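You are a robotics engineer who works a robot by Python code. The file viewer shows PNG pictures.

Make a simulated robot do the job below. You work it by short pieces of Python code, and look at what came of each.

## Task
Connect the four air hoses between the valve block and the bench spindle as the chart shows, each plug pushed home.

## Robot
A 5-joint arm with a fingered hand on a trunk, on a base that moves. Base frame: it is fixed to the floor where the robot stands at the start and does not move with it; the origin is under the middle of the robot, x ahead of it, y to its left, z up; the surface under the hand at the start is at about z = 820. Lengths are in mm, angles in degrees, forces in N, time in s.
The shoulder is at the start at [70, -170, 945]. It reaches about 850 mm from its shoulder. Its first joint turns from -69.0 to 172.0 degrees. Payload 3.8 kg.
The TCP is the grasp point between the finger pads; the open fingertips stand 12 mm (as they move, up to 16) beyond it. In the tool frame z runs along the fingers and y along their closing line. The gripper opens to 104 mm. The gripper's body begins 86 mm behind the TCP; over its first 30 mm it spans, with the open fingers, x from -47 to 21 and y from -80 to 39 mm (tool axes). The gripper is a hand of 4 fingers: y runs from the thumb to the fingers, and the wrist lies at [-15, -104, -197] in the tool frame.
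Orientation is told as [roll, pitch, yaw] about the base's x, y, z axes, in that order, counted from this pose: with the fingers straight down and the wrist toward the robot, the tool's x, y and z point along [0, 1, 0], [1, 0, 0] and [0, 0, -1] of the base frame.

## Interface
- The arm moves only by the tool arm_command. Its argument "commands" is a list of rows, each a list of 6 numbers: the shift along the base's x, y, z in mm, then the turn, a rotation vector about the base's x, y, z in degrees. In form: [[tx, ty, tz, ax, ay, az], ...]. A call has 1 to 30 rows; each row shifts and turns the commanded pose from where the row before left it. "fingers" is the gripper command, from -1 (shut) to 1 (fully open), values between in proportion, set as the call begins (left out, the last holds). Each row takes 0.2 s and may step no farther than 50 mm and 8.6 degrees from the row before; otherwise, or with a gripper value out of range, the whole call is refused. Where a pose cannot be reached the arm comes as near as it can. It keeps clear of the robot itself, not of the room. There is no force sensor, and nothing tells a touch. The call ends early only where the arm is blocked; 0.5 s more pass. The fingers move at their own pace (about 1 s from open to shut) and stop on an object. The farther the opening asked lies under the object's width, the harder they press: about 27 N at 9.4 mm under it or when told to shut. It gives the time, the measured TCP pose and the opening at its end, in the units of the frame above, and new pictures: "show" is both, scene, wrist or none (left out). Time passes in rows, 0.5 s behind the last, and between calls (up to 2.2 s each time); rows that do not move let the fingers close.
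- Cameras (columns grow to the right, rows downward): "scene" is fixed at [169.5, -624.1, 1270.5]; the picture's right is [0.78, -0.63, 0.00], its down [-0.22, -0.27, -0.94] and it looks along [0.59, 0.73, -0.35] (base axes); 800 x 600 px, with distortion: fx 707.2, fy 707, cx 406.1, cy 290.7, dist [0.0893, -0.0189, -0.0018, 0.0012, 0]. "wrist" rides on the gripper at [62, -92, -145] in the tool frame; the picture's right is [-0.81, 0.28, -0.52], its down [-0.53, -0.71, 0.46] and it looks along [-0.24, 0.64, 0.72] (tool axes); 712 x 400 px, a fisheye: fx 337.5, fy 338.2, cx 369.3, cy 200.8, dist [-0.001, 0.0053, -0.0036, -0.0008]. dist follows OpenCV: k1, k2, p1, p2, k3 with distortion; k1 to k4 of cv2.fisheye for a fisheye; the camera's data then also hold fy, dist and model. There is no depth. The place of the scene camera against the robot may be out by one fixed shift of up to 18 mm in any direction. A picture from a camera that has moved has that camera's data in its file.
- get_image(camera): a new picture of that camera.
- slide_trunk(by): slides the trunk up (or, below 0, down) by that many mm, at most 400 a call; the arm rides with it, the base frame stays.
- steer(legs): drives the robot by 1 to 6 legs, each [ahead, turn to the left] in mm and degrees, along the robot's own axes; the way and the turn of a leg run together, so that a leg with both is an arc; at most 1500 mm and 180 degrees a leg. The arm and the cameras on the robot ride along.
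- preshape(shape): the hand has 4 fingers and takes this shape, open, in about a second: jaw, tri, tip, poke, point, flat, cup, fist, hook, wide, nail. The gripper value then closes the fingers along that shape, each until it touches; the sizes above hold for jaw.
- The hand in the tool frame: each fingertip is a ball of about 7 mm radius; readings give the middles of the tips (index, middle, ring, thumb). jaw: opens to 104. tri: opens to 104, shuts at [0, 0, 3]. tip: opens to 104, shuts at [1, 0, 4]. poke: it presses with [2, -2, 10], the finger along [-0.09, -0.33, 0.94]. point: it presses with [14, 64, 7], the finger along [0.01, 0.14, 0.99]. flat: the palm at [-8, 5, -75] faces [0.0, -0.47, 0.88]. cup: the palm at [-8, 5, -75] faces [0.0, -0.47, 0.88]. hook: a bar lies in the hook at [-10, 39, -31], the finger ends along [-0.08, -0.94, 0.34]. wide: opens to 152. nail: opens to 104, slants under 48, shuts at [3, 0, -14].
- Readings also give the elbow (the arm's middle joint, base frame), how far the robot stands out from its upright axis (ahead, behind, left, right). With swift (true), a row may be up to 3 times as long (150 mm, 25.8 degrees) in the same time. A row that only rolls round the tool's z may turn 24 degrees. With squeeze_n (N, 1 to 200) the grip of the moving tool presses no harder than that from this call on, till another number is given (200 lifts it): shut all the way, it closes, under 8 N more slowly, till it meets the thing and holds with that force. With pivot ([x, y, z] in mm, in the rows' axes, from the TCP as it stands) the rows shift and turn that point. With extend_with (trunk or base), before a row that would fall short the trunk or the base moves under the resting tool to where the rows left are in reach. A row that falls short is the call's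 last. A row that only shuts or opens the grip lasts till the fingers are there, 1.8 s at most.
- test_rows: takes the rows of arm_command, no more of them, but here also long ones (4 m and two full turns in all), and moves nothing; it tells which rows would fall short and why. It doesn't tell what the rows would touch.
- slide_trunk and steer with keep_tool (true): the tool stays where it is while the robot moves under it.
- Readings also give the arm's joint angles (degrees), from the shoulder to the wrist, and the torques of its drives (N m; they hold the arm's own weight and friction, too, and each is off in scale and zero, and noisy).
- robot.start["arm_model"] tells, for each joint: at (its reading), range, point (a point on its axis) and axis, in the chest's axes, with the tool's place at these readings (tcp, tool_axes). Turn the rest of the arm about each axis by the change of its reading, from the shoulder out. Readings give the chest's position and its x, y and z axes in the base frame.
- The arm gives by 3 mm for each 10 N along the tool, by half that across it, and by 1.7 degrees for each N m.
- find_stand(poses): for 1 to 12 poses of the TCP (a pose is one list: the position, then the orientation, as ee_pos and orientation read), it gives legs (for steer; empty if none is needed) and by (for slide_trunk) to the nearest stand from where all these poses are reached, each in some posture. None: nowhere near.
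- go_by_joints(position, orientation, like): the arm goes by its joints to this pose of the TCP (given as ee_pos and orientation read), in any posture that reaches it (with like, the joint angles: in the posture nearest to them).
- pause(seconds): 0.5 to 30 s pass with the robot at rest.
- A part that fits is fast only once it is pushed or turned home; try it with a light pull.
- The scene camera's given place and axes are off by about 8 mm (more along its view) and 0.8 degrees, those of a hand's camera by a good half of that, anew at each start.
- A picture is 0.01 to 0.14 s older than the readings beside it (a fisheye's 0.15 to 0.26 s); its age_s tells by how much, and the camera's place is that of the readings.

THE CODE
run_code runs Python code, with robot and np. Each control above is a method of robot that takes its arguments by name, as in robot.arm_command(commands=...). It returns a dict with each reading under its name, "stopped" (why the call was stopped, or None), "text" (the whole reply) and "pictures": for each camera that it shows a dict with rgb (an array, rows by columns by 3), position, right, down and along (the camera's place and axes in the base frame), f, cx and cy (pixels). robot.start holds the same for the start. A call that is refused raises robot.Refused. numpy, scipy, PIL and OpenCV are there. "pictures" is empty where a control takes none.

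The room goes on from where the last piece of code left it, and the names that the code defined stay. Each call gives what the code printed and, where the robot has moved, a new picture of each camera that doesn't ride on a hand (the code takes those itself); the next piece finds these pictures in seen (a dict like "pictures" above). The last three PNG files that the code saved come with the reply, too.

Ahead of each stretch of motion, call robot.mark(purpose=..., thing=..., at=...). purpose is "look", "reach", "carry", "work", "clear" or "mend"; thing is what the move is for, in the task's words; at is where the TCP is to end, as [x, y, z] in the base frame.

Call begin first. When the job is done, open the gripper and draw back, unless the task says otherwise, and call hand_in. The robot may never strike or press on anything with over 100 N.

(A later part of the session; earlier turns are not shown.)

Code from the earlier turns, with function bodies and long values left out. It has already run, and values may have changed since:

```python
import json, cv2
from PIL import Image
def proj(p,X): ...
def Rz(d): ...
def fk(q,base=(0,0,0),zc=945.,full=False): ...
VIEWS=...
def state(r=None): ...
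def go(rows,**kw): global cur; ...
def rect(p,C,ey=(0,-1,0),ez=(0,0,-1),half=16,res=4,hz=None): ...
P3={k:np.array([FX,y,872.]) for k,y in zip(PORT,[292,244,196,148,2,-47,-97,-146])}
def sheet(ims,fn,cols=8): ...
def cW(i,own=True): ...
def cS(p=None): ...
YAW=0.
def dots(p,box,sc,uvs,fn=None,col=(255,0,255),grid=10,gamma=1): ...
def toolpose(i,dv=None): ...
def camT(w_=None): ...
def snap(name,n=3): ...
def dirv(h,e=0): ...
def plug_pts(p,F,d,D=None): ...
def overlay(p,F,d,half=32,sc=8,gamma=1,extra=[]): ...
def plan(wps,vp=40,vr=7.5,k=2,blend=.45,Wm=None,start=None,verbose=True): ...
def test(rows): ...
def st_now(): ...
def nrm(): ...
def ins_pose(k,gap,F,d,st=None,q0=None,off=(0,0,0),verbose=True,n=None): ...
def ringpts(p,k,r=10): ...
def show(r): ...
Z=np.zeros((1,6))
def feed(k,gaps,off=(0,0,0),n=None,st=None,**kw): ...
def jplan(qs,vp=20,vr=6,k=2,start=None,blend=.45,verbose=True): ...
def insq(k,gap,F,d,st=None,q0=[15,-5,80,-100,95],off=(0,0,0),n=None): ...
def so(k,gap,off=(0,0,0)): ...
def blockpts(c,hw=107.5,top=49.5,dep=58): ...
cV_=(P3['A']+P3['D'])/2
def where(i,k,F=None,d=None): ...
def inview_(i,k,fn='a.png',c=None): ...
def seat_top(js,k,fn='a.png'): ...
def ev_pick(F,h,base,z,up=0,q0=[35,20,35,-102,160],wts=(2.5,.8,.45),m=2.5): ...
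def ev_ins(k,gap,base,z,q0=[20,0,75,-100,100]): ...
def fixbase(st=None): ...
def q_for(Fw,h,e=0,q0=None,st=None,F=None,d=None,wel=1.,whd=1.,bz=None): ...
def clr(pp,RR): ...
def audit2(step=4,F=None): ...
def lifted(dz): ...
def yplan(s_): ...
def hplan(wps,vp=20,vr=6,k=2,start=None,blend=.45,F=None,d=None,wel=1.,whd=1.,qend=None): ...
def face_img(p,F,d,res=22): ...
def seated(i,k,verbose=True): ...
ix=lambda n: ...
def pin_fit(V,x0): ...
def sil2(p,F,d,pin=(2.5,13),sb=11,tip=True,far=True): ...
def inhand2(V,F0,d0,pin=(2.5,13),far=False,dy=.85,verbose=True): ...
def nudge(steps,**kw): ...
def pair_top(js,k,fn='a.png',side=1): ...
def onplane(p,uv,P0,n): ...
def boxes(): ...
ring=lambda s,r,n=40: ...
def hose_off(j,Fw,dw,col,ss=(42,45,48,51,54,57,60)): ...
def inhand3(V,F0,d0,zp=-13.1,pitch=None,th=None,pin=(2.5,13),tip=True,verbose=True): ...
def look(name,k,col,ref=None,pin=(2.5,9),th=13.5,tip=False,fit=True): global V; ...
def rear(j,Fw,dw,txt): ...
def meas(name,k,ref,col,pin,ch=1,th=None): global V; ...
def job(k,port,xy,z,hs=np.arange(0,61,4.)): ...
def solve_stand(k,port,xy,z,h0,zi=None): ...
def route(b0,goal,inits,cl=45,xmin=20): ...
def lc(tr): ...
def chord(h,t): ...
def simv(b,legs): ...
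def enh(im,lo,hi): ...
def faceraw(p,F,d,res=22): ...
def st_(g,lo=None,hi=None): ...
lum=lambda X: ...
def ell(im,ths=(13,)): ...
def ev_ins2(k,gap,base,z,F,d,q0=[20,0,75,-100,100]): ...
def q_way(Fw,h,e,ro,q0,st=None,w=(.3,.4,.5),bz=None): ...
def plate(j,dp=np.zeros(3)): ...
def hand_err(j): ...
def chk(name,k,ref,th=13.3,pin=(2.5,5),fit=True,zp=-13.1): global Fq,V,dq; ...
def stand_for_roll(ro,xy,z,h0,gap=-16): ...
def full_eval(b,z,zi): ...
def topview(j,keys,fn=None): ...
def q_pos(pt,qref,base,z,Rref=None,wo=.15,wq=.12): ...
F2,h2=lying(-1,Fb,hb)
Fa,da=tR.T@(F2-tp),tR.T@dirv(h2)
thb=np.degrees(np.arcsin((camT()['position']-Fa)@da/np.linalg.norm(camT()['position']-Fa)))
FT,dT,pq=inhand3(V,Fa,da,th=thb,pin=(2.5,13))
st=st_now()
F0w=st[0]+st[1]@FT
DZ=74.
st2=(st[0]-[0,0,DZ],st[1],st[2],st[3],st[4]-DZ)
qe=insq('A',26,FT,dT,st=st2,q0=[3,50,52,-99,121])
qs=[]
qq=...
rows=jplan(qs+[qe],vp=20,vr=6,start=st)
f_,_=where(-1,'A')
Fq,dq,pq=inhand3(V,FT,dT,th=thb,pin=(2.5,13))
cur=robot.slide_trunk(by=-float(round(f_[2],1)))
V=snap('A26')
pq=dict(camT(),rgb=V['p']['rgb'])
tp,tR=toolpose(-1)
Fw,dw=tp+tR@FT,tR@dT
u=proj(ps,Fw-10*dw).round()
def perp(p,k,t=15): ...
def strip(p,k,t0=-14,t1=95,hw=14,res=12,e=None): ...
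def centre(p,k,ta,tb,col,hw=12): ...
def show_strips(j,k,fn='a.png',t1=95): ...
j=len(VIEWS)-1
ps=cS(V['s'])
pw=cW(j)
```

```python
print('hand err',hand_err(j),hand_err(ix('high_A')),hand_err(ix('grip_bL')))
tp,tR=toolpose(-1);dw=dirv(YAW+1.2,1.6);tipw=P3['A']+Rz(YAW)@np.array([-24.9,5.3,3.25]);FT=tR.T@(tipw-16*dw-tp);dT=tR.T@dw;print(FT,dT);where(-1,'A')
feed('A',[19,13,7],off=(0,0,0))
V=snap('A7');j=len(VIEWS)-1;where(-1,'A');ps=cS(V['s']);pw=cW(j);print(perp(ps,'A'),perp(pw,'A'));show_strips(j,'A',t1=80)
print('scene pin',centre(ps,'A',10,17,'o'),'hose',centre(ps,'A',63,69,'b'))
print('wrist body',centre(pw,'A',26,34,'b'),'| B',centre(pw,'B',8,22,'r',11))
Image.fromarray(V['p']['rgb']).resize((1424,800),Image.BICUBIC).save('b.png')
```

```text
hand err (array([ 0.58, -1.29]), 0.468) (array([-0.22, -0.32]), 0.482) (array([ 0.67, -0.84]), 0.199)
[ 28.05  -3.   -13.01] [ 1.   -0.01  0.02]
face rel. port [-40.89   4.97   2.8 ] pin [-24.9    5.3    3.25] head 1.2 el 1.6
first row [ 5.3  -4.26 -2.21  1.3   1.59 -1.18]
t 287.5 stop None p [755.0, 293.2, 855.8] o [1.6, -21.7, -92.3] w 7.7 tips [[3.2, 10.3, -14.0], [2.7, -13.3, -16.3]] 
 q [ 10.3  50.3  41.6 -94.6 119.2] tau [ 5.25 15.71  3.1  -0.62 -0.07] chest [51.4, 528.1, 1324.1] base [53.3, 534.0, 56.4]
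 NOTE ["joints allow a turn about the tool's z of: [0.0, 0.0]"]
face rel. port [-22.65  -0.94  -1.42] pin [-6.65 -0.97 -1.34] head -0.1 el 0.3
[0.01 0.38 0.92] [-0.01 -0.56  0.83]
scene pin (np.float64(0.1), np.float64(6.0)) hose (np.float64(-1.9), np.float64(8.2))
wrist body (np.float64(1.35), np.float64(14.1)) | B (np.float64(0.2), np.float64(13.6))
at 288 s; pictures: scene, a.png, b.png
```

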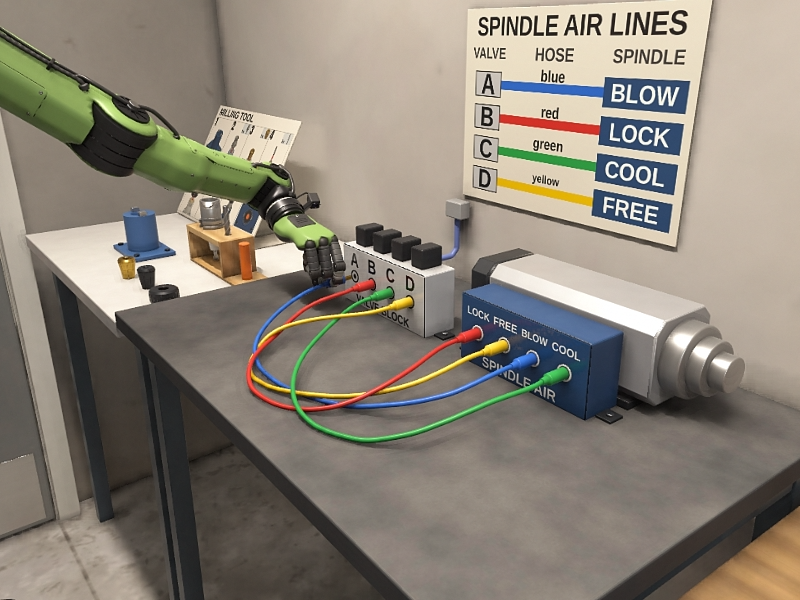

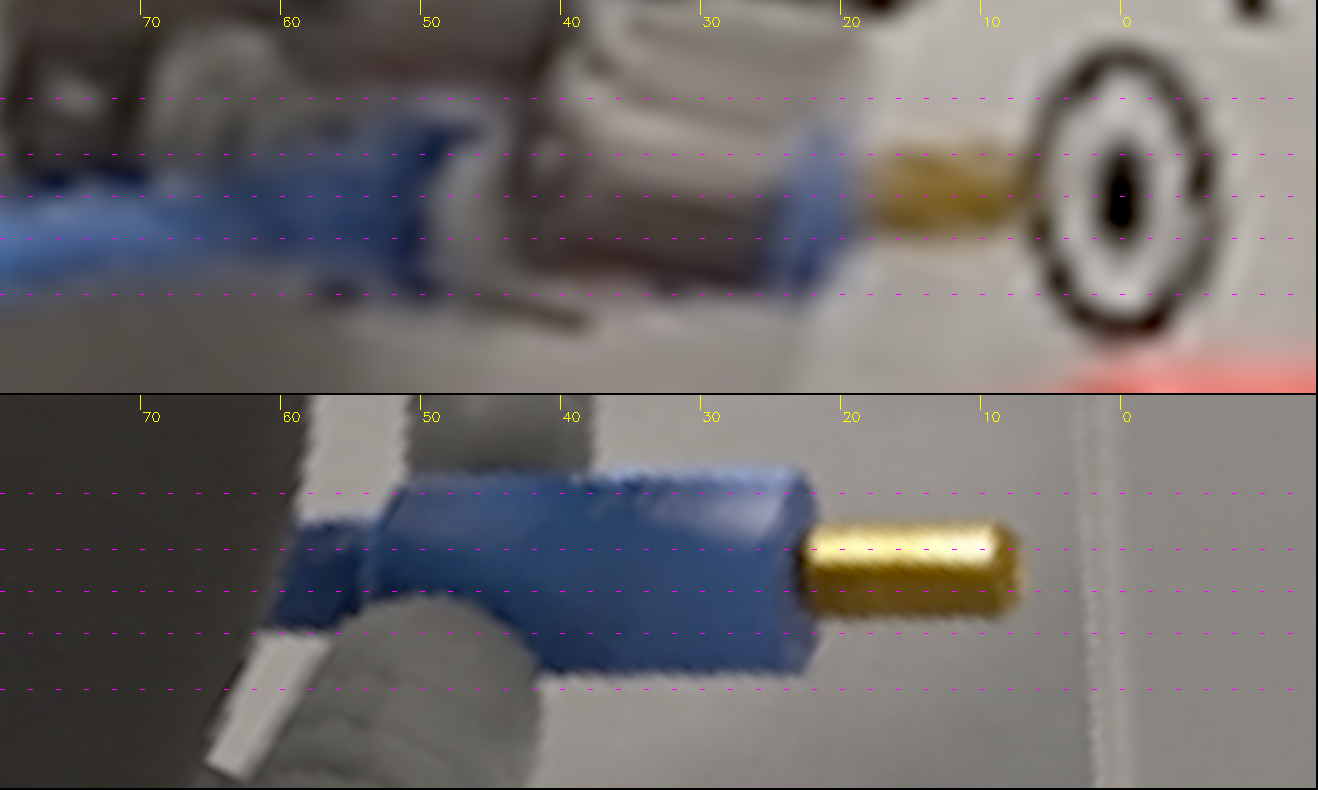

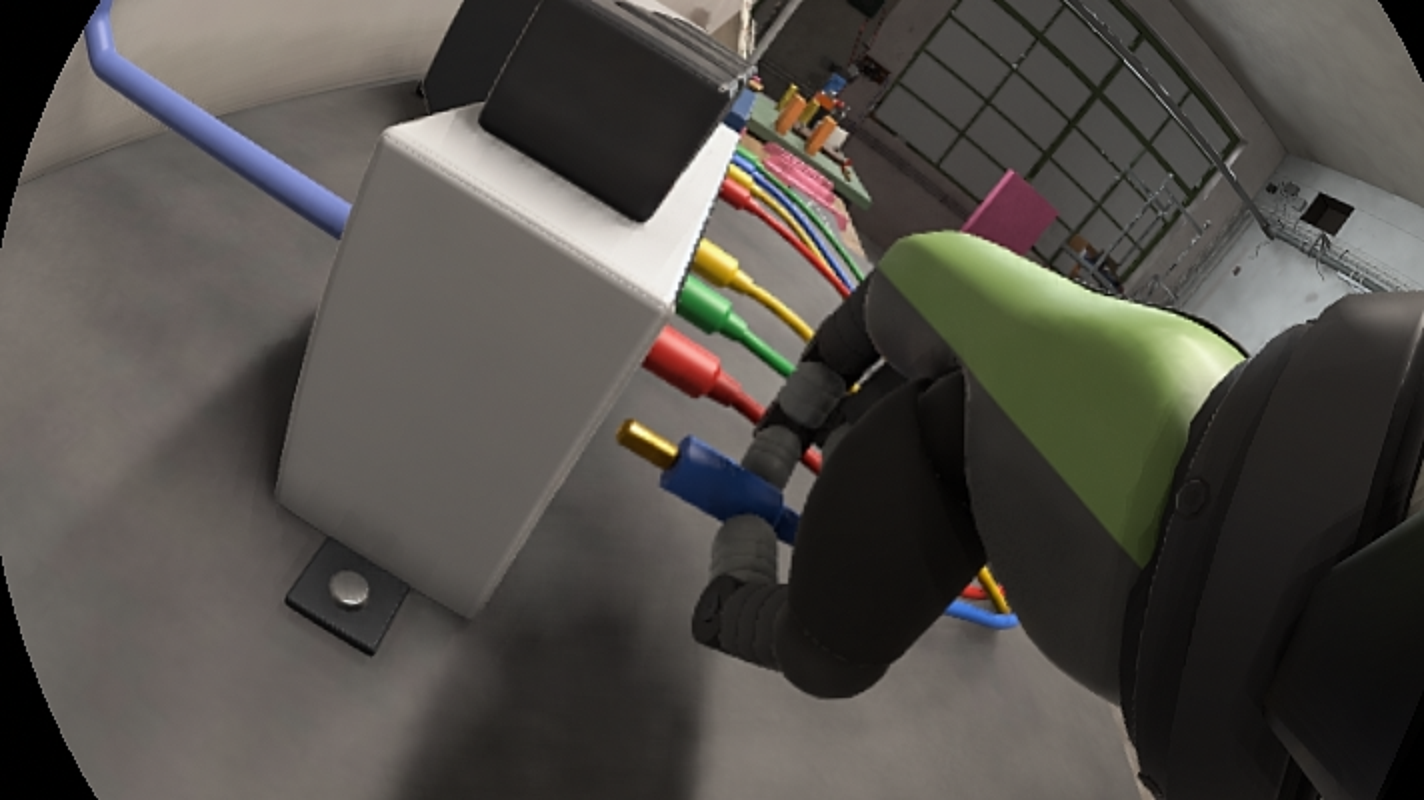

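```python
ims=[]
for n_ in ('A26','A7'):
    pw=cW(ix(n_))
    print(n_,[ (k,centre(pw,k,12,24,c,10)) for k,c in (('B','r'),('C','g'))],'boot',centre(pw,'B',30,36,'r',8))
    im,T,C=strip(pw,'B',t0=-6,t1=45,res=14);im=(255*(np.clip(im,0,255)/255.)**.65).astype(np.uint8).copy()
    for c in (-7,0,7): Y=int((14-c)*14);[cv2.line(im,(X,Y),(X+4,Y),(255,0,255),1) for X in range(0,im.shape[1],28)]
    ims.append(im)
    Cn=cV_+107.5*Rz(YAW)[:,1]+[0,0,49.5];e=perp(pw,'A');im=rect(pw,Cn+20*nrm(),ey=nrm(),ez=-e,half=25.5,hz=14,res=14);im=(255*(im/255.)**.65).astype(np.uint8).copy();[cv2.line(im,(X,196),(X+4,196),(255,0,255),1) for X in range(0,im.shape[1],28)];ims.append(im)
sheet(ims,'a.png',2)
```

```text
A26 [('B', (np.float64(2.1), np.float64(14.6))), ('C', (np.float64(2.3), np.float64(15.4)))] boot (np.float64(0.5), np.float64(5.6))
A7 [('B', (np.float64(0.1), np.float64(13.4))), ('C', (np.float64(-0.25), np.float64(13.1)))] boot (np.float64(0.2), np.float64(8.2))
at 288 s; pictures: a.png
```

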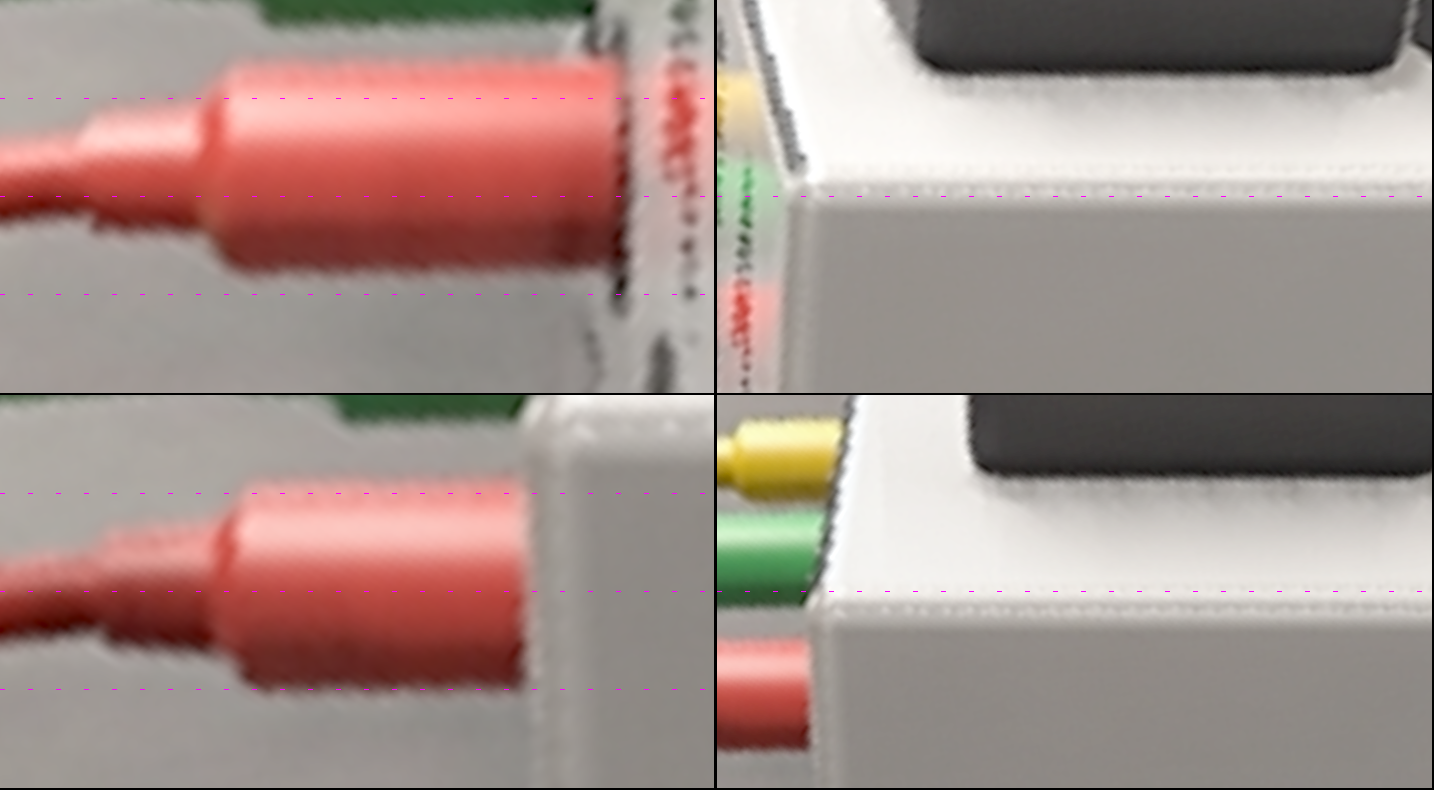

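```python
tp,tR=toolpose(-1);dw=dirv(YAW+.3,.8);tipw=P3['A']+Rz(YAW)@np.array([-6.3,-1.4,.6]);FT=tR.T@(tipw-16*dw-tp);dT=tR.T@dw;print(FT,dT)
robot.mark(purpose='work',thing='blue hose plug into valve port A',at=ins_pose('A',-16,FT,dT,q0=state()[2])[0].round().tolist())
nudge([(2.5,1.4,-.6),(3.5,0,0),(3.8,0,0)])
def chkA(name):
    global V
    V=snap(name);j=len(VIEWS)-1;where(-1,'A');ps=cS(V['s']);pw=cW(j);ims=[]
    for p,k in ((ps,'A'),(pw,'A'),(pw,'B')):
        im,T,C=strip(p,k,t0=-12,t1=70,res=14);im=(255*(np.clip(im,0,255)/255.)**.65).astype(np.uint8).copy()
        for c in (-7,0,7): Y=int((14-c)*14);[cv2.line(im,(X,Y),(X+4,Y),(255,0,255),1) for X in range(0,im.shape[1],28)]
        for t in (0,10,20,28,38,50,60): X=int((70-t)*14);cv2.line(im,(X,0),(X,60),(255,255,0),1);cv2.line(im,(X,332),(X,392),(255,255,0),1);cv2.putText(im,str(t),(X+2,26),0,.45,(255,255,0))
        ims.append(im)
    sheet(ims,'a.png',1)
chkA('Ain1')
```

```text
[ 28.45  -1.84 -14.47] [ 1.   -0.02  0.01]
ins A -16 [777.41 295.88 855.66] err 0.0 q [ 19.39  51.03  29.62 -86.62 114.07] roll -16.0
t 288.6 stop None p [763.7, 296.7, 855.1] o [1.2, -19.5, -92.0] w 7.7 tips [[4.0, 9.6, -14.5], [2.7, -13.3, -16.3]] 
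 q [ 13.4  50.5  37.5 -91.6 117.3] tau [ 5.47 15.85  3.64 -0.22 -0.05] chest [51.1, 527.9, 1324.1] base [53.3, 534.0, 56.4]
 NOTE ["joints allow a turn about the tool's z of: [0.0, 0.0]"]
face rel. port [-13.54   0.18  -1.18] pin [ 2.46  0.27 -1.03] head 0.3 el 0.5
at 289 s; pictures: scene, a.png
```

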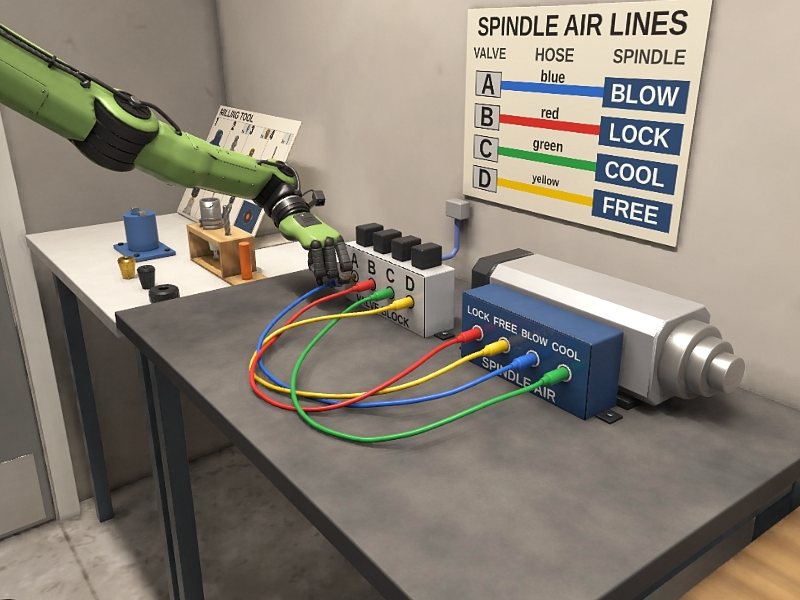

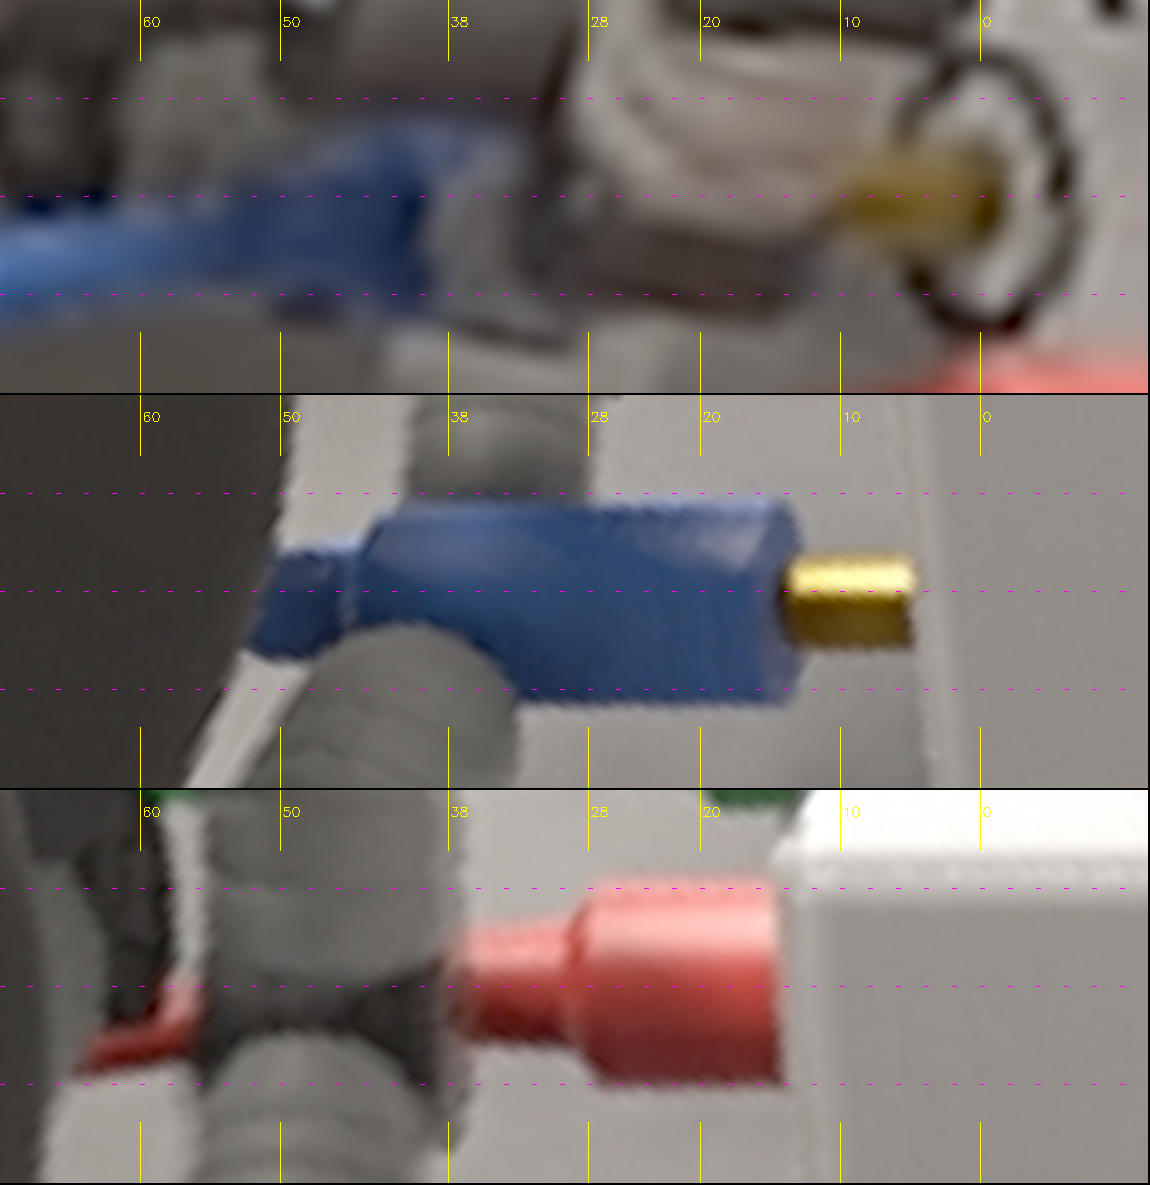

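```python
nudge([(2.5,.5,1.8),(4.5,0,.1),(3.5,.6,.5),(3.5,.5,.5)],fingers=-1,squeeze_n=24)
chkA('Ain2')
```

```text
t 290.6 stop None p [773.8, 296.8, 855.7] o [1.5, -16.6, -92.4] w 7.6 tips [[3.0, 10.2, -14.3], [2.3, -12.3, -14.5]] 
 q [ 18.1  50.9  31.3 -87.4 115.2] tau [ 8.96 18.12  5.66  1.69  0.06] chest [49.6, 529.3, 1325.5] base [53.2, 534.0, 56.4]
 NOTE ["joints allow a turn about the tool's z of: [0.0, 0.0]"]
face rel. port [-3.44  0.98  0.26] pin [12.56  1.    0.47] head 0.1 el 0.8
at 291 s; pictures: scene, a.png
```

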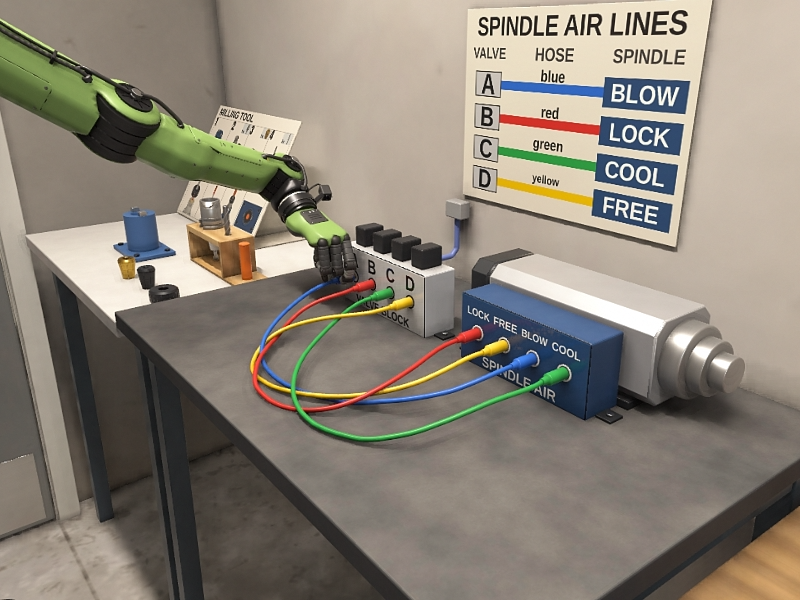

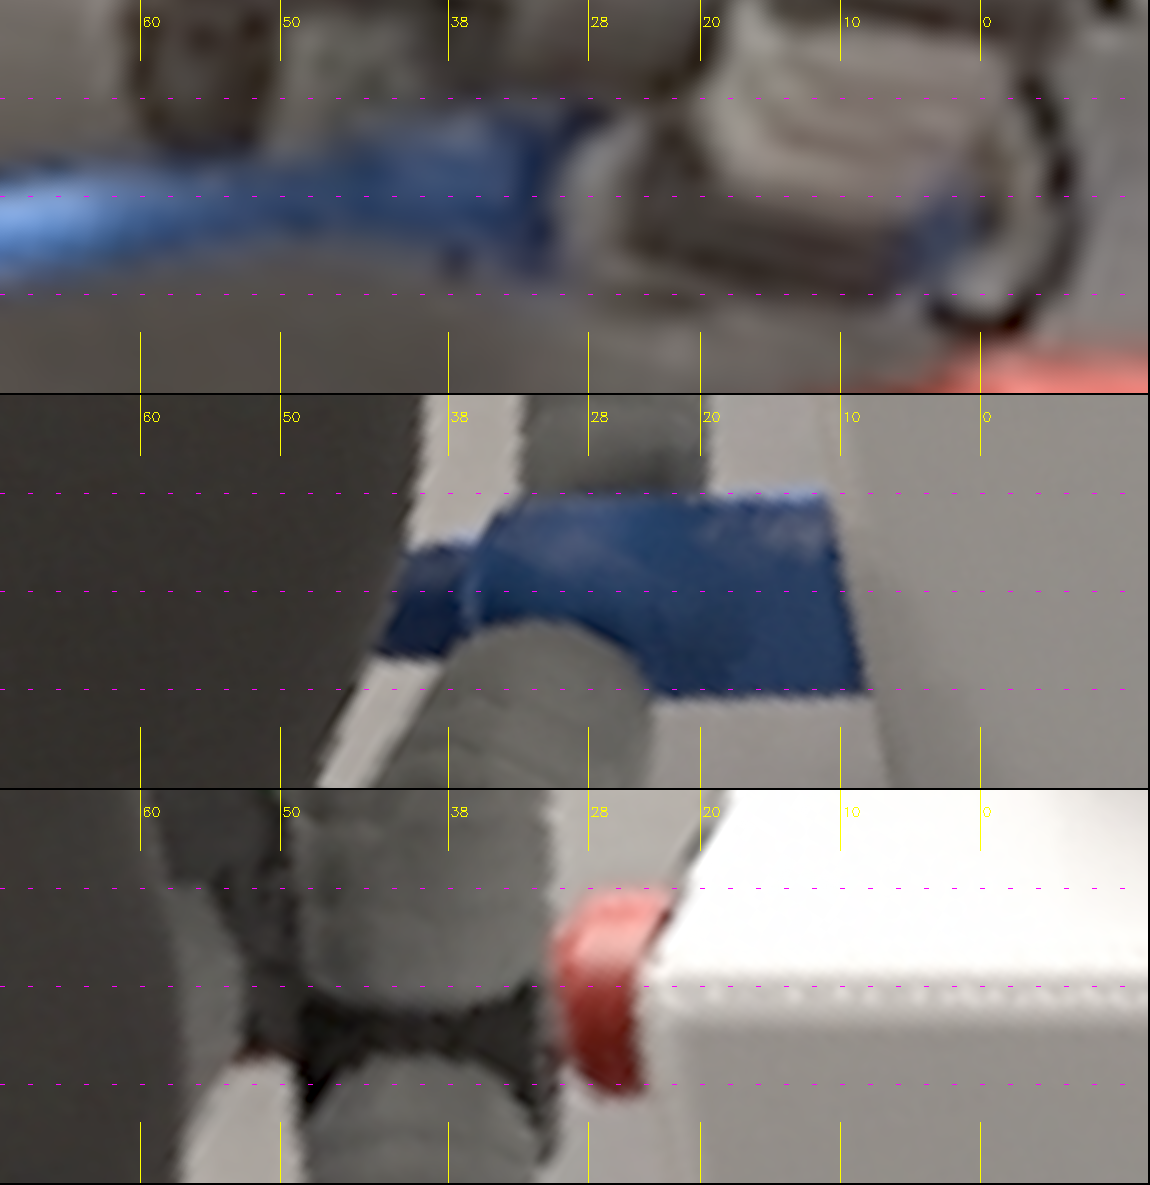

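```python
nudge([(2.3,.1,.2),(2.2,.1,.2),(2,.1,.1)],fingers=-1,squeeze_n=26)
chkA('Ain3')
```

```text
t 291.7 stop None p [780.7, 296.6, 855.3] o [1.4, -14.9, -92.4] w 7.5 tips [[4.6, 10.4, -14.0], [1.9, -13.9, -15.2]] 
 q [ 20.7  51.2  27.6 -84.6 113.9] tau [ 9.57 18.46  6.67  1.83  0.06] chest [49.3, 529.4, 1325.4] base [53.3, 534.0, 56.4]
 NOTE ["joints allow a turn about the tool's z of: [0.0, 0.0]"]
face rel. port [3.27 0.41 0.52] pin [19.27  0.43  0.74] head 0.0 el 0.8
at 292 s; pictures: scene, a.png
```

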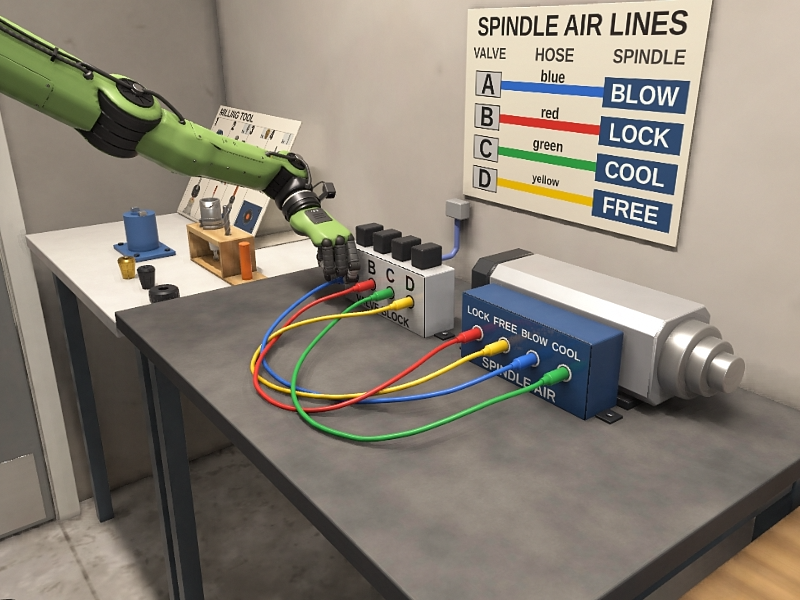

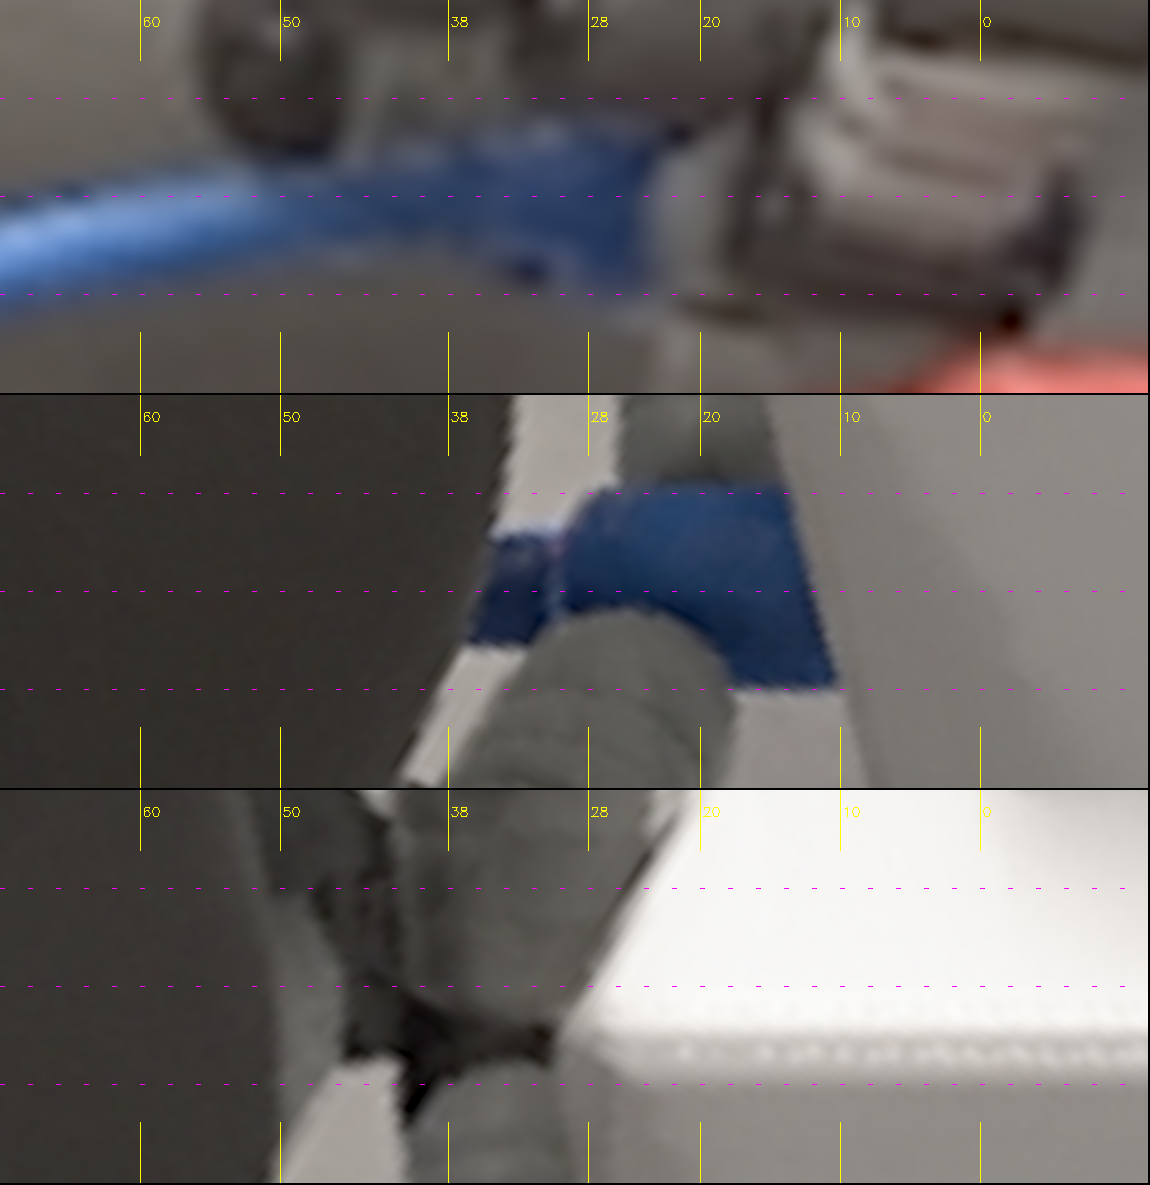

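```python
nudge([(1.5,.3,.3),(1.5,.3,.3)])
chkA('Ain4')
ims=[]
for n_ in ('Ain2','Ain3','Ain4'):
    Vn=VIEWS[ix(n_)];im,T,C=strip(cS(Vn['s']),'A',t0=-12,t1=60,res=12);ims.append((255*(np.clip(im,0,255)/255.)**.55).astype(np.uint8))
    ims.append(dots(cW(ix(n_)),(320,200,420,290),4,[np.zeros((1,2))],gamma=.6,grid=50))
sheet(ims,'b.png',2)
```

```text
t 292.5 stop None p [780.1, 296.5, 857.0] o [1.4, -14.3, -92.6] w 7.5 tips [[3.3, 9.2, -13.4], [0.8, -12.6, -15.4]] 
 q [ 21.8  51.3  26.2 -83.8 113.3] tau [11.74 19.42  8.44  3.29  0.26] chest [49.8, 528.4, 1324.1] base [53.2, 534.0, 56.4]
 NOTE ["joints allow a turn about the tool's z of: [0.0, 0.0]"]
face rel. port [3.55 0.59 0.87] pin [19.55  0.53  1.08] head -0.2 el 0.7
at 292 s; pictures: scene, a.png, b.png
```

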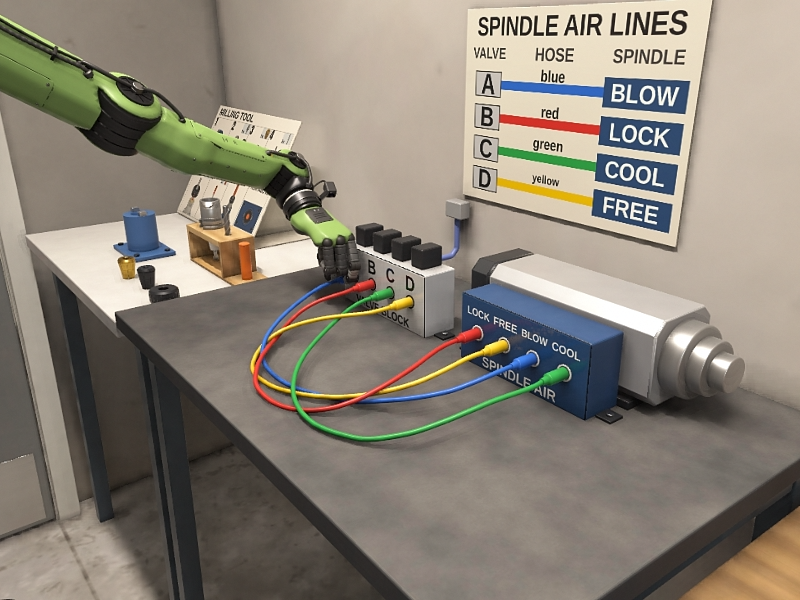

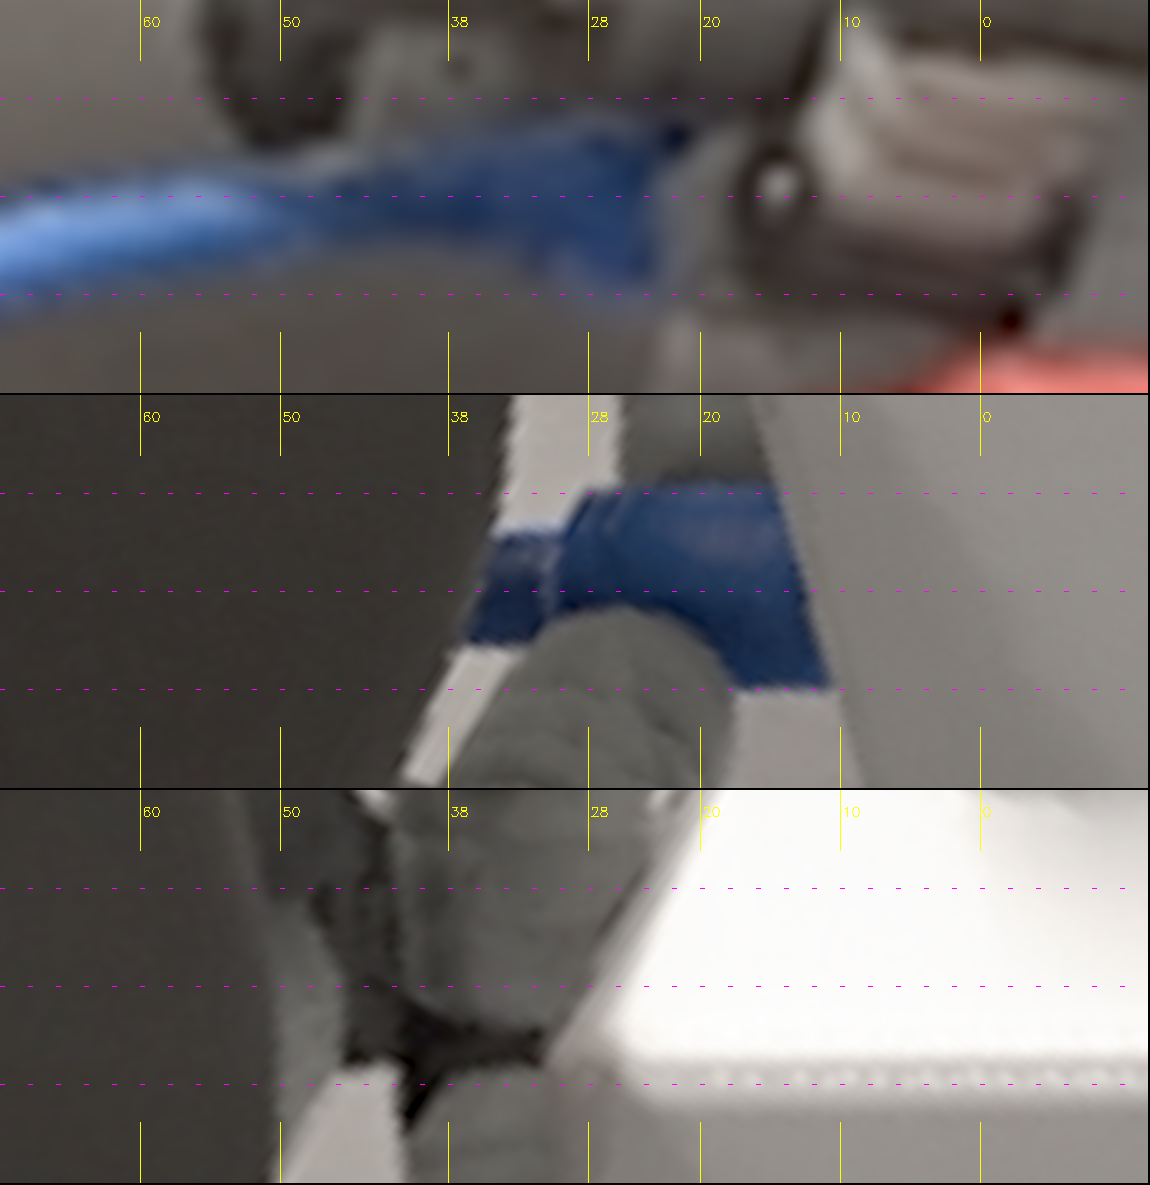

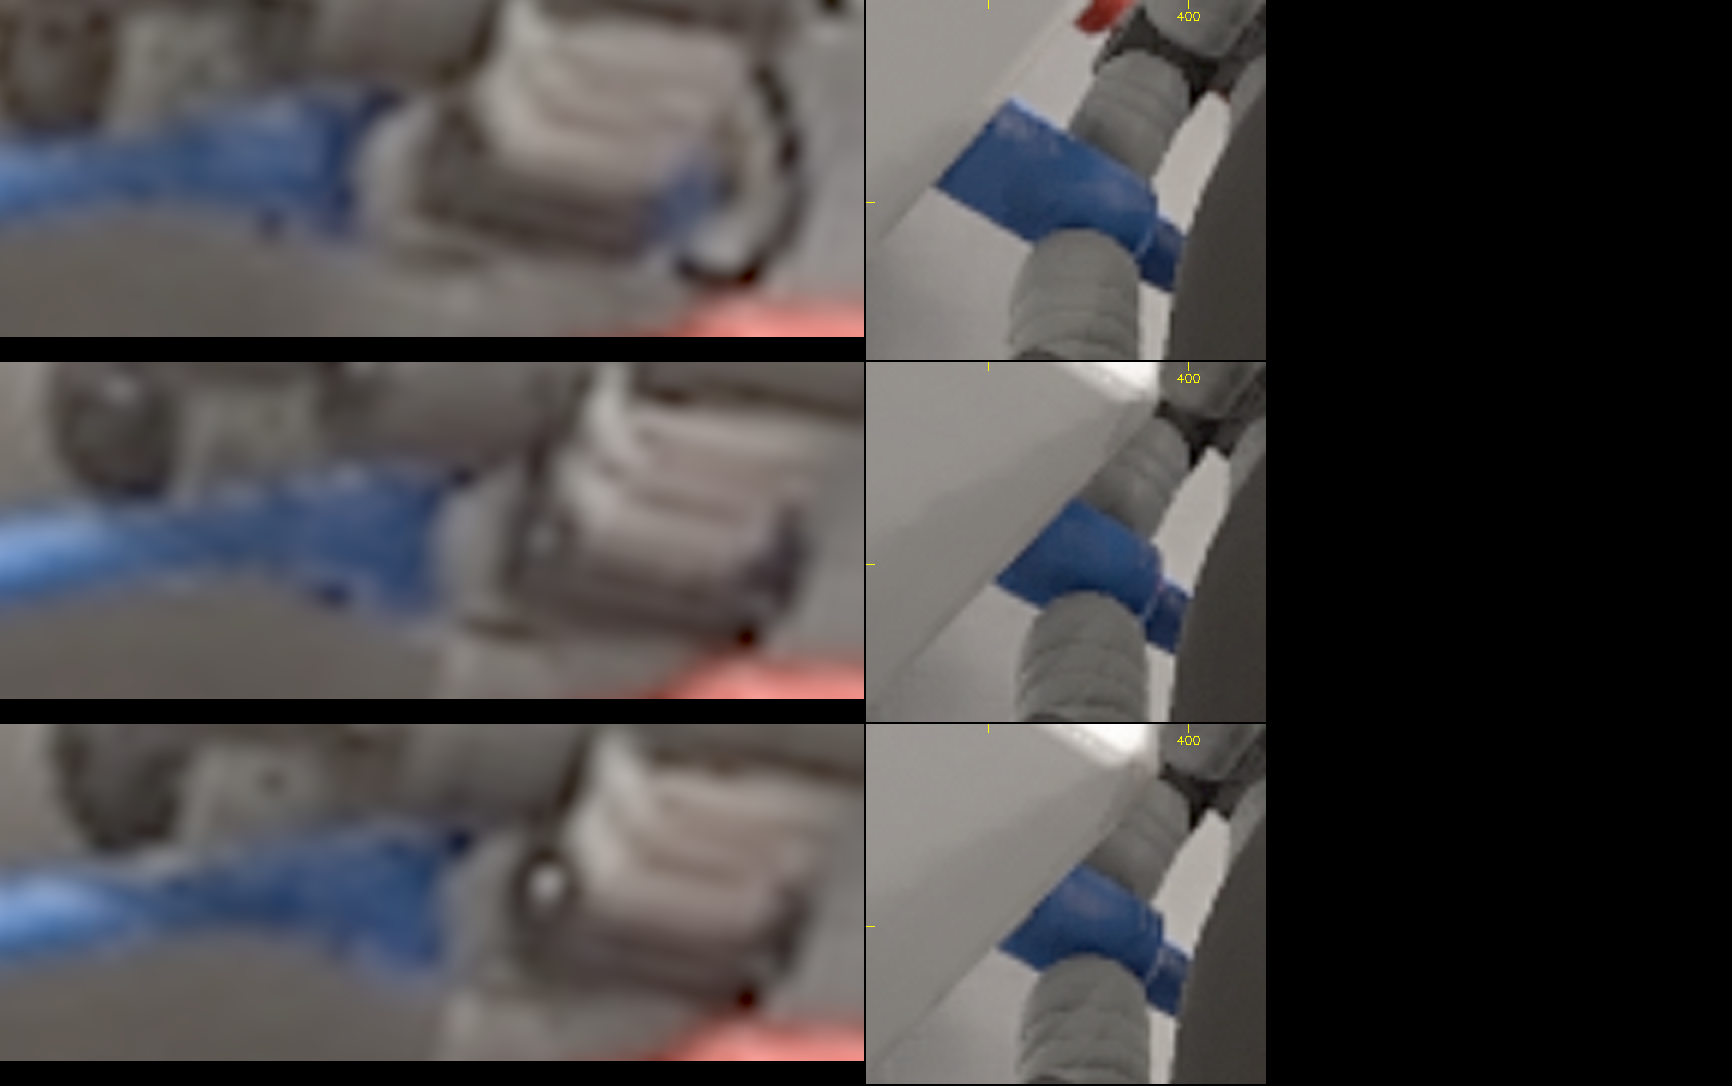

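```python
nudge([(-4.5,-1.2,-1.4),(-4.5,-.6,-.7),(-4,0,0)],fingers=-1,squeeze_n=14)
chkA('Apull')
```

```text
t 293.7 stop None p [776.5, 296.2, 856.1] o [1.5, -17.2, -92.3] w 7.6 tips [[4.6, 10.3, -14.5], [4.7, -14.1, -15.6]] 
 q [ 17.3  51.   32.5 -88.  115.6] tau [ 5.85 12.94  3.01 -1.1  -0.31] chest [53.5, 529.0, 1325.0] base [53.3, 534.1, 56.5]
 NOTE ["joints allow a turn about the tool's z of: [0.0, 0.0]"]
face rel. port [-1.44  1.13  0.63] pin [14.56  1.2   0.86] head 0.2 el 0.8
at 294 s; pictures: scene, a.png
```

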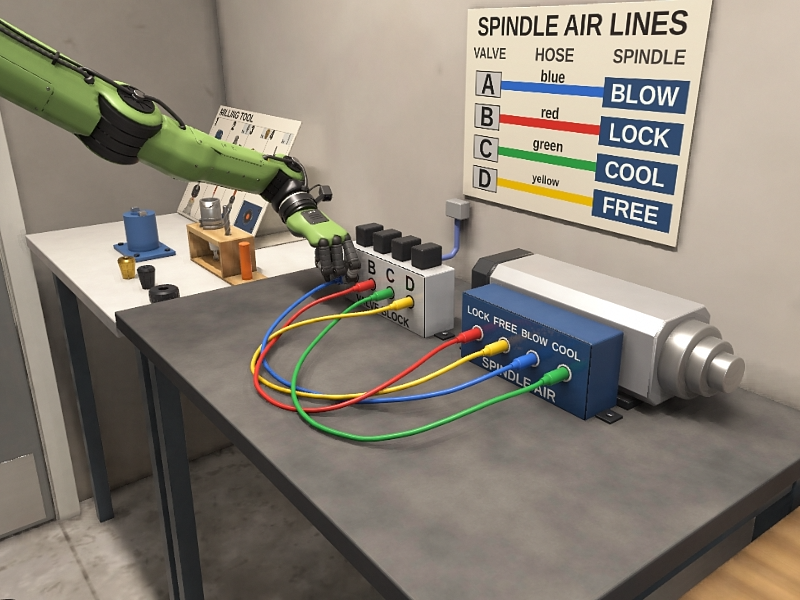

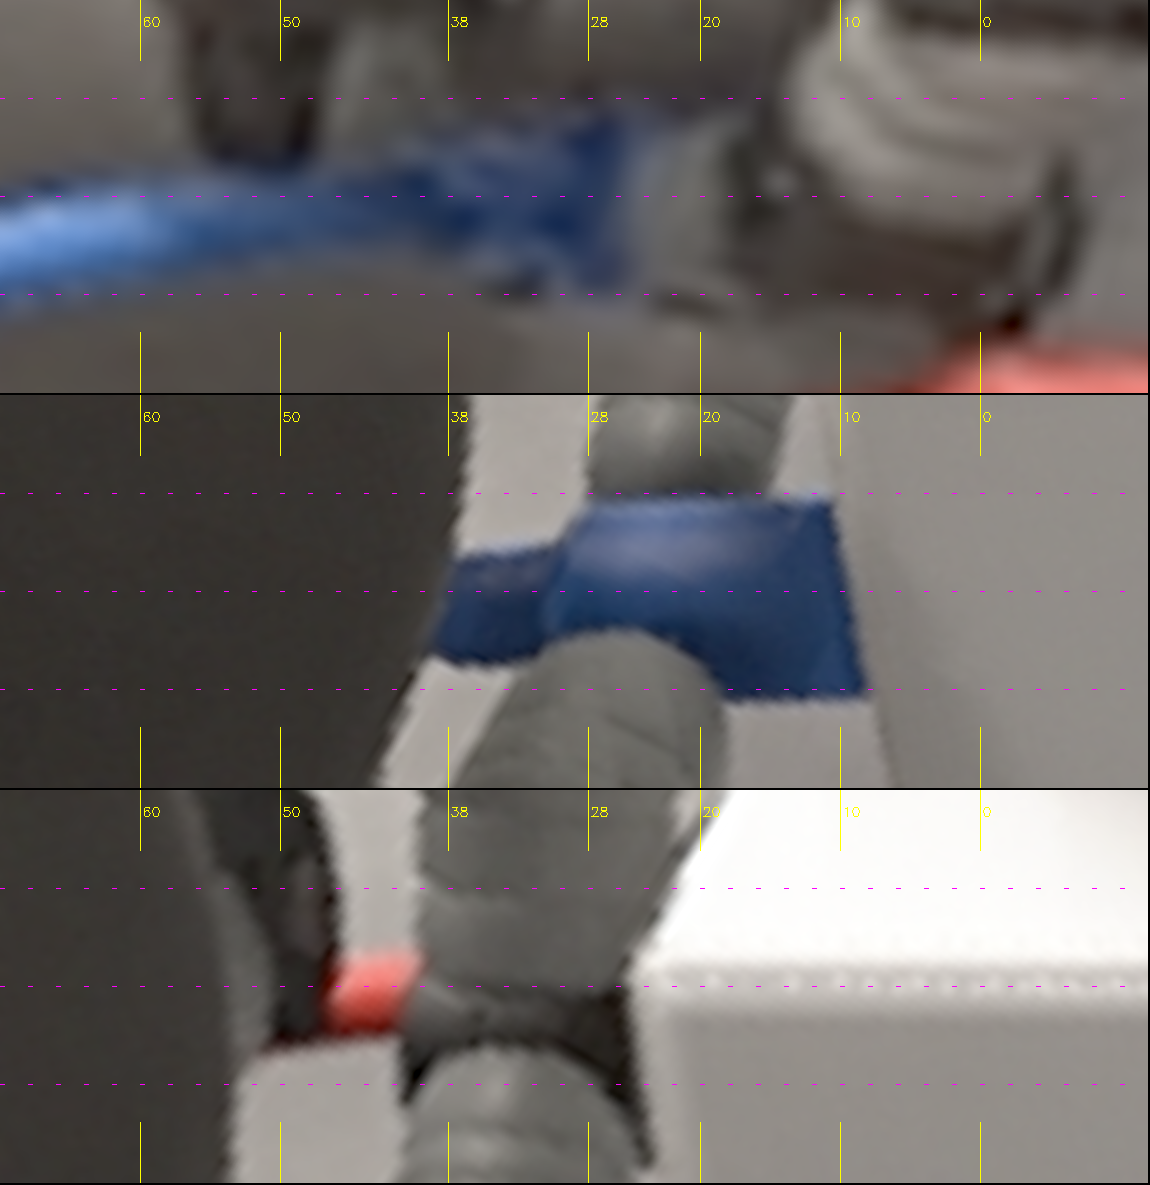

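```python
p,R,q,b,z=state();Fw=p+R@FT;d_=R@dT;hd=np.degrees(np.arctan2(d_[1],d_[0]));el=np.degrees(np.arcsin(d_[2]))
q1=q_for(Fw-14*R[:,2]-2*nrm(),hd,el);q2=q_for(Fw-34*R[:,2]-18*nrm()+[0,0,8],hd,el,q0=q1)
rows=jplan([q1,q2],vp=16,vr=7,k=1);audit2(8);test(rows)
bb,zz=fixbase();q3=q_pos(np.array([610,335,975.]),np.array([-15,52,85,-103,120.]),bb,zz);print(q3,fk(q3,bb,zz)[0])
assert min(clr(*d)[0] for d in plan.last['dense'])>5
robot.mark(purpose='clear',thing='blue hose plug in valve port A',at=[610,335,975])
go(np.vstack([Z,rows]),fingers=-1+2*19/104,squeeze_n=12)
rows=jplan([q3],vp=30,vr=7);audit2(4);test(rows)
```

```text
q_for [ 15.   51.6  37.8 -92.8 116.1] err [ 0. -0. -0. -0. -0.]
q_for [   8.3   52.8   50.6 -103.9  118.3] err [ 0. -0. -0. -0. -0.]
rows 4
[776. 296. 856.] pin [821. 301. 871.] head -1 el 1 roll -17 [ 17.  51.  32. -88. 116.] low 850 (15, 'valve', 7)
[776. 298. 863.] pin [820. 303. 877.] head -1 el 1 roll -18 [ 16.  51.  35. -90. 116.] low 855 (18, 'sol', 7)
[771. 301. 877.] pin [815. 306. 891.] head -1 el 1 roll -21 [ 13.  52.  41. -96. 117.] low 868 (23, 'sol', 7)
[763. 303. 891.] pin [807. 309. 904.] head -1 el 1 roll -23 [  10.   52.   47. -101.  118.] low 879 (34, 'valve', 1)
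[758. 305. 897.] pin [802. 311. 911.] head -1 el 1 roll -25 [   8.   53.   51. -104.  118.] low 885 (39, 'valve', 1)
every row is in reach
fingertips at the last pose, as now bent (base frame): [[760.0, 302.0, 915.0], [748.0, 332.0, 949.0], [731.0, 338.0, 955.0], [761.0, 324.0, 906.0]]
[ -61.3    80.9   125.04 -112.     89.99] [610.1  335.02 974.8 ]
t 295.7 stop None p [755.5, 305.2, 898.3] o [1.4, -24.9, -92.0] w 19.8 tips [[3.9, 17.4, -13.8], [3.0, -18.0, -15.4]] 
 q [   7.9   52.7   51.1 -104.   118.2] tau [ 5.28 16.29  2.57 -0.55 -0.17] chest [51.7, 529.8, 1325.2] base [53.3, 534.0, 56.4]
 NOTE ["joints allow a turn about the tool's z of: [0.0, 0.0]"]
rows 17
[756. 305. 898.] pin [800. 312. 912.] head -1 el 1 roll -25 [   8.   53.   51. -104.  118.] low 886 (42, 'valve', 1)
[756. 281. 955.] pin [796. 305. 959.] head 19 el -9 roll -37 [ -13.   61.   74. -106.  110.] low 933 (50, 'sol', 0)
[720. 303. 981.] pin [747. 339. 969.] head 40 el -28 roll -43 [ -35.   70.   97. -109.  101.] low 957 (83, 'sol', 2)
[637. 331. 978.] pin [641. 368. 950.] head 69 el -52 roll -32 [ -56.   79.  119. -111.   92.] low 955 (142, 'sol', 2)
[609. 335. 977.] pin [607. 370. 946.] head 82 el -58 roll -23 [ -61.   81.  125. -112.   90.] low 958 (168, 'sol', 2)
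every row is in reach
fingertips at the last pose, as now bent (base frame): [[622.0, 351.0, 984.0], [592.0, 368.0, 1006.0], [585.0, 367.0, 1024.0], [588.0, 346.0, 977.0]]
at 296 s; pictures: scene
```

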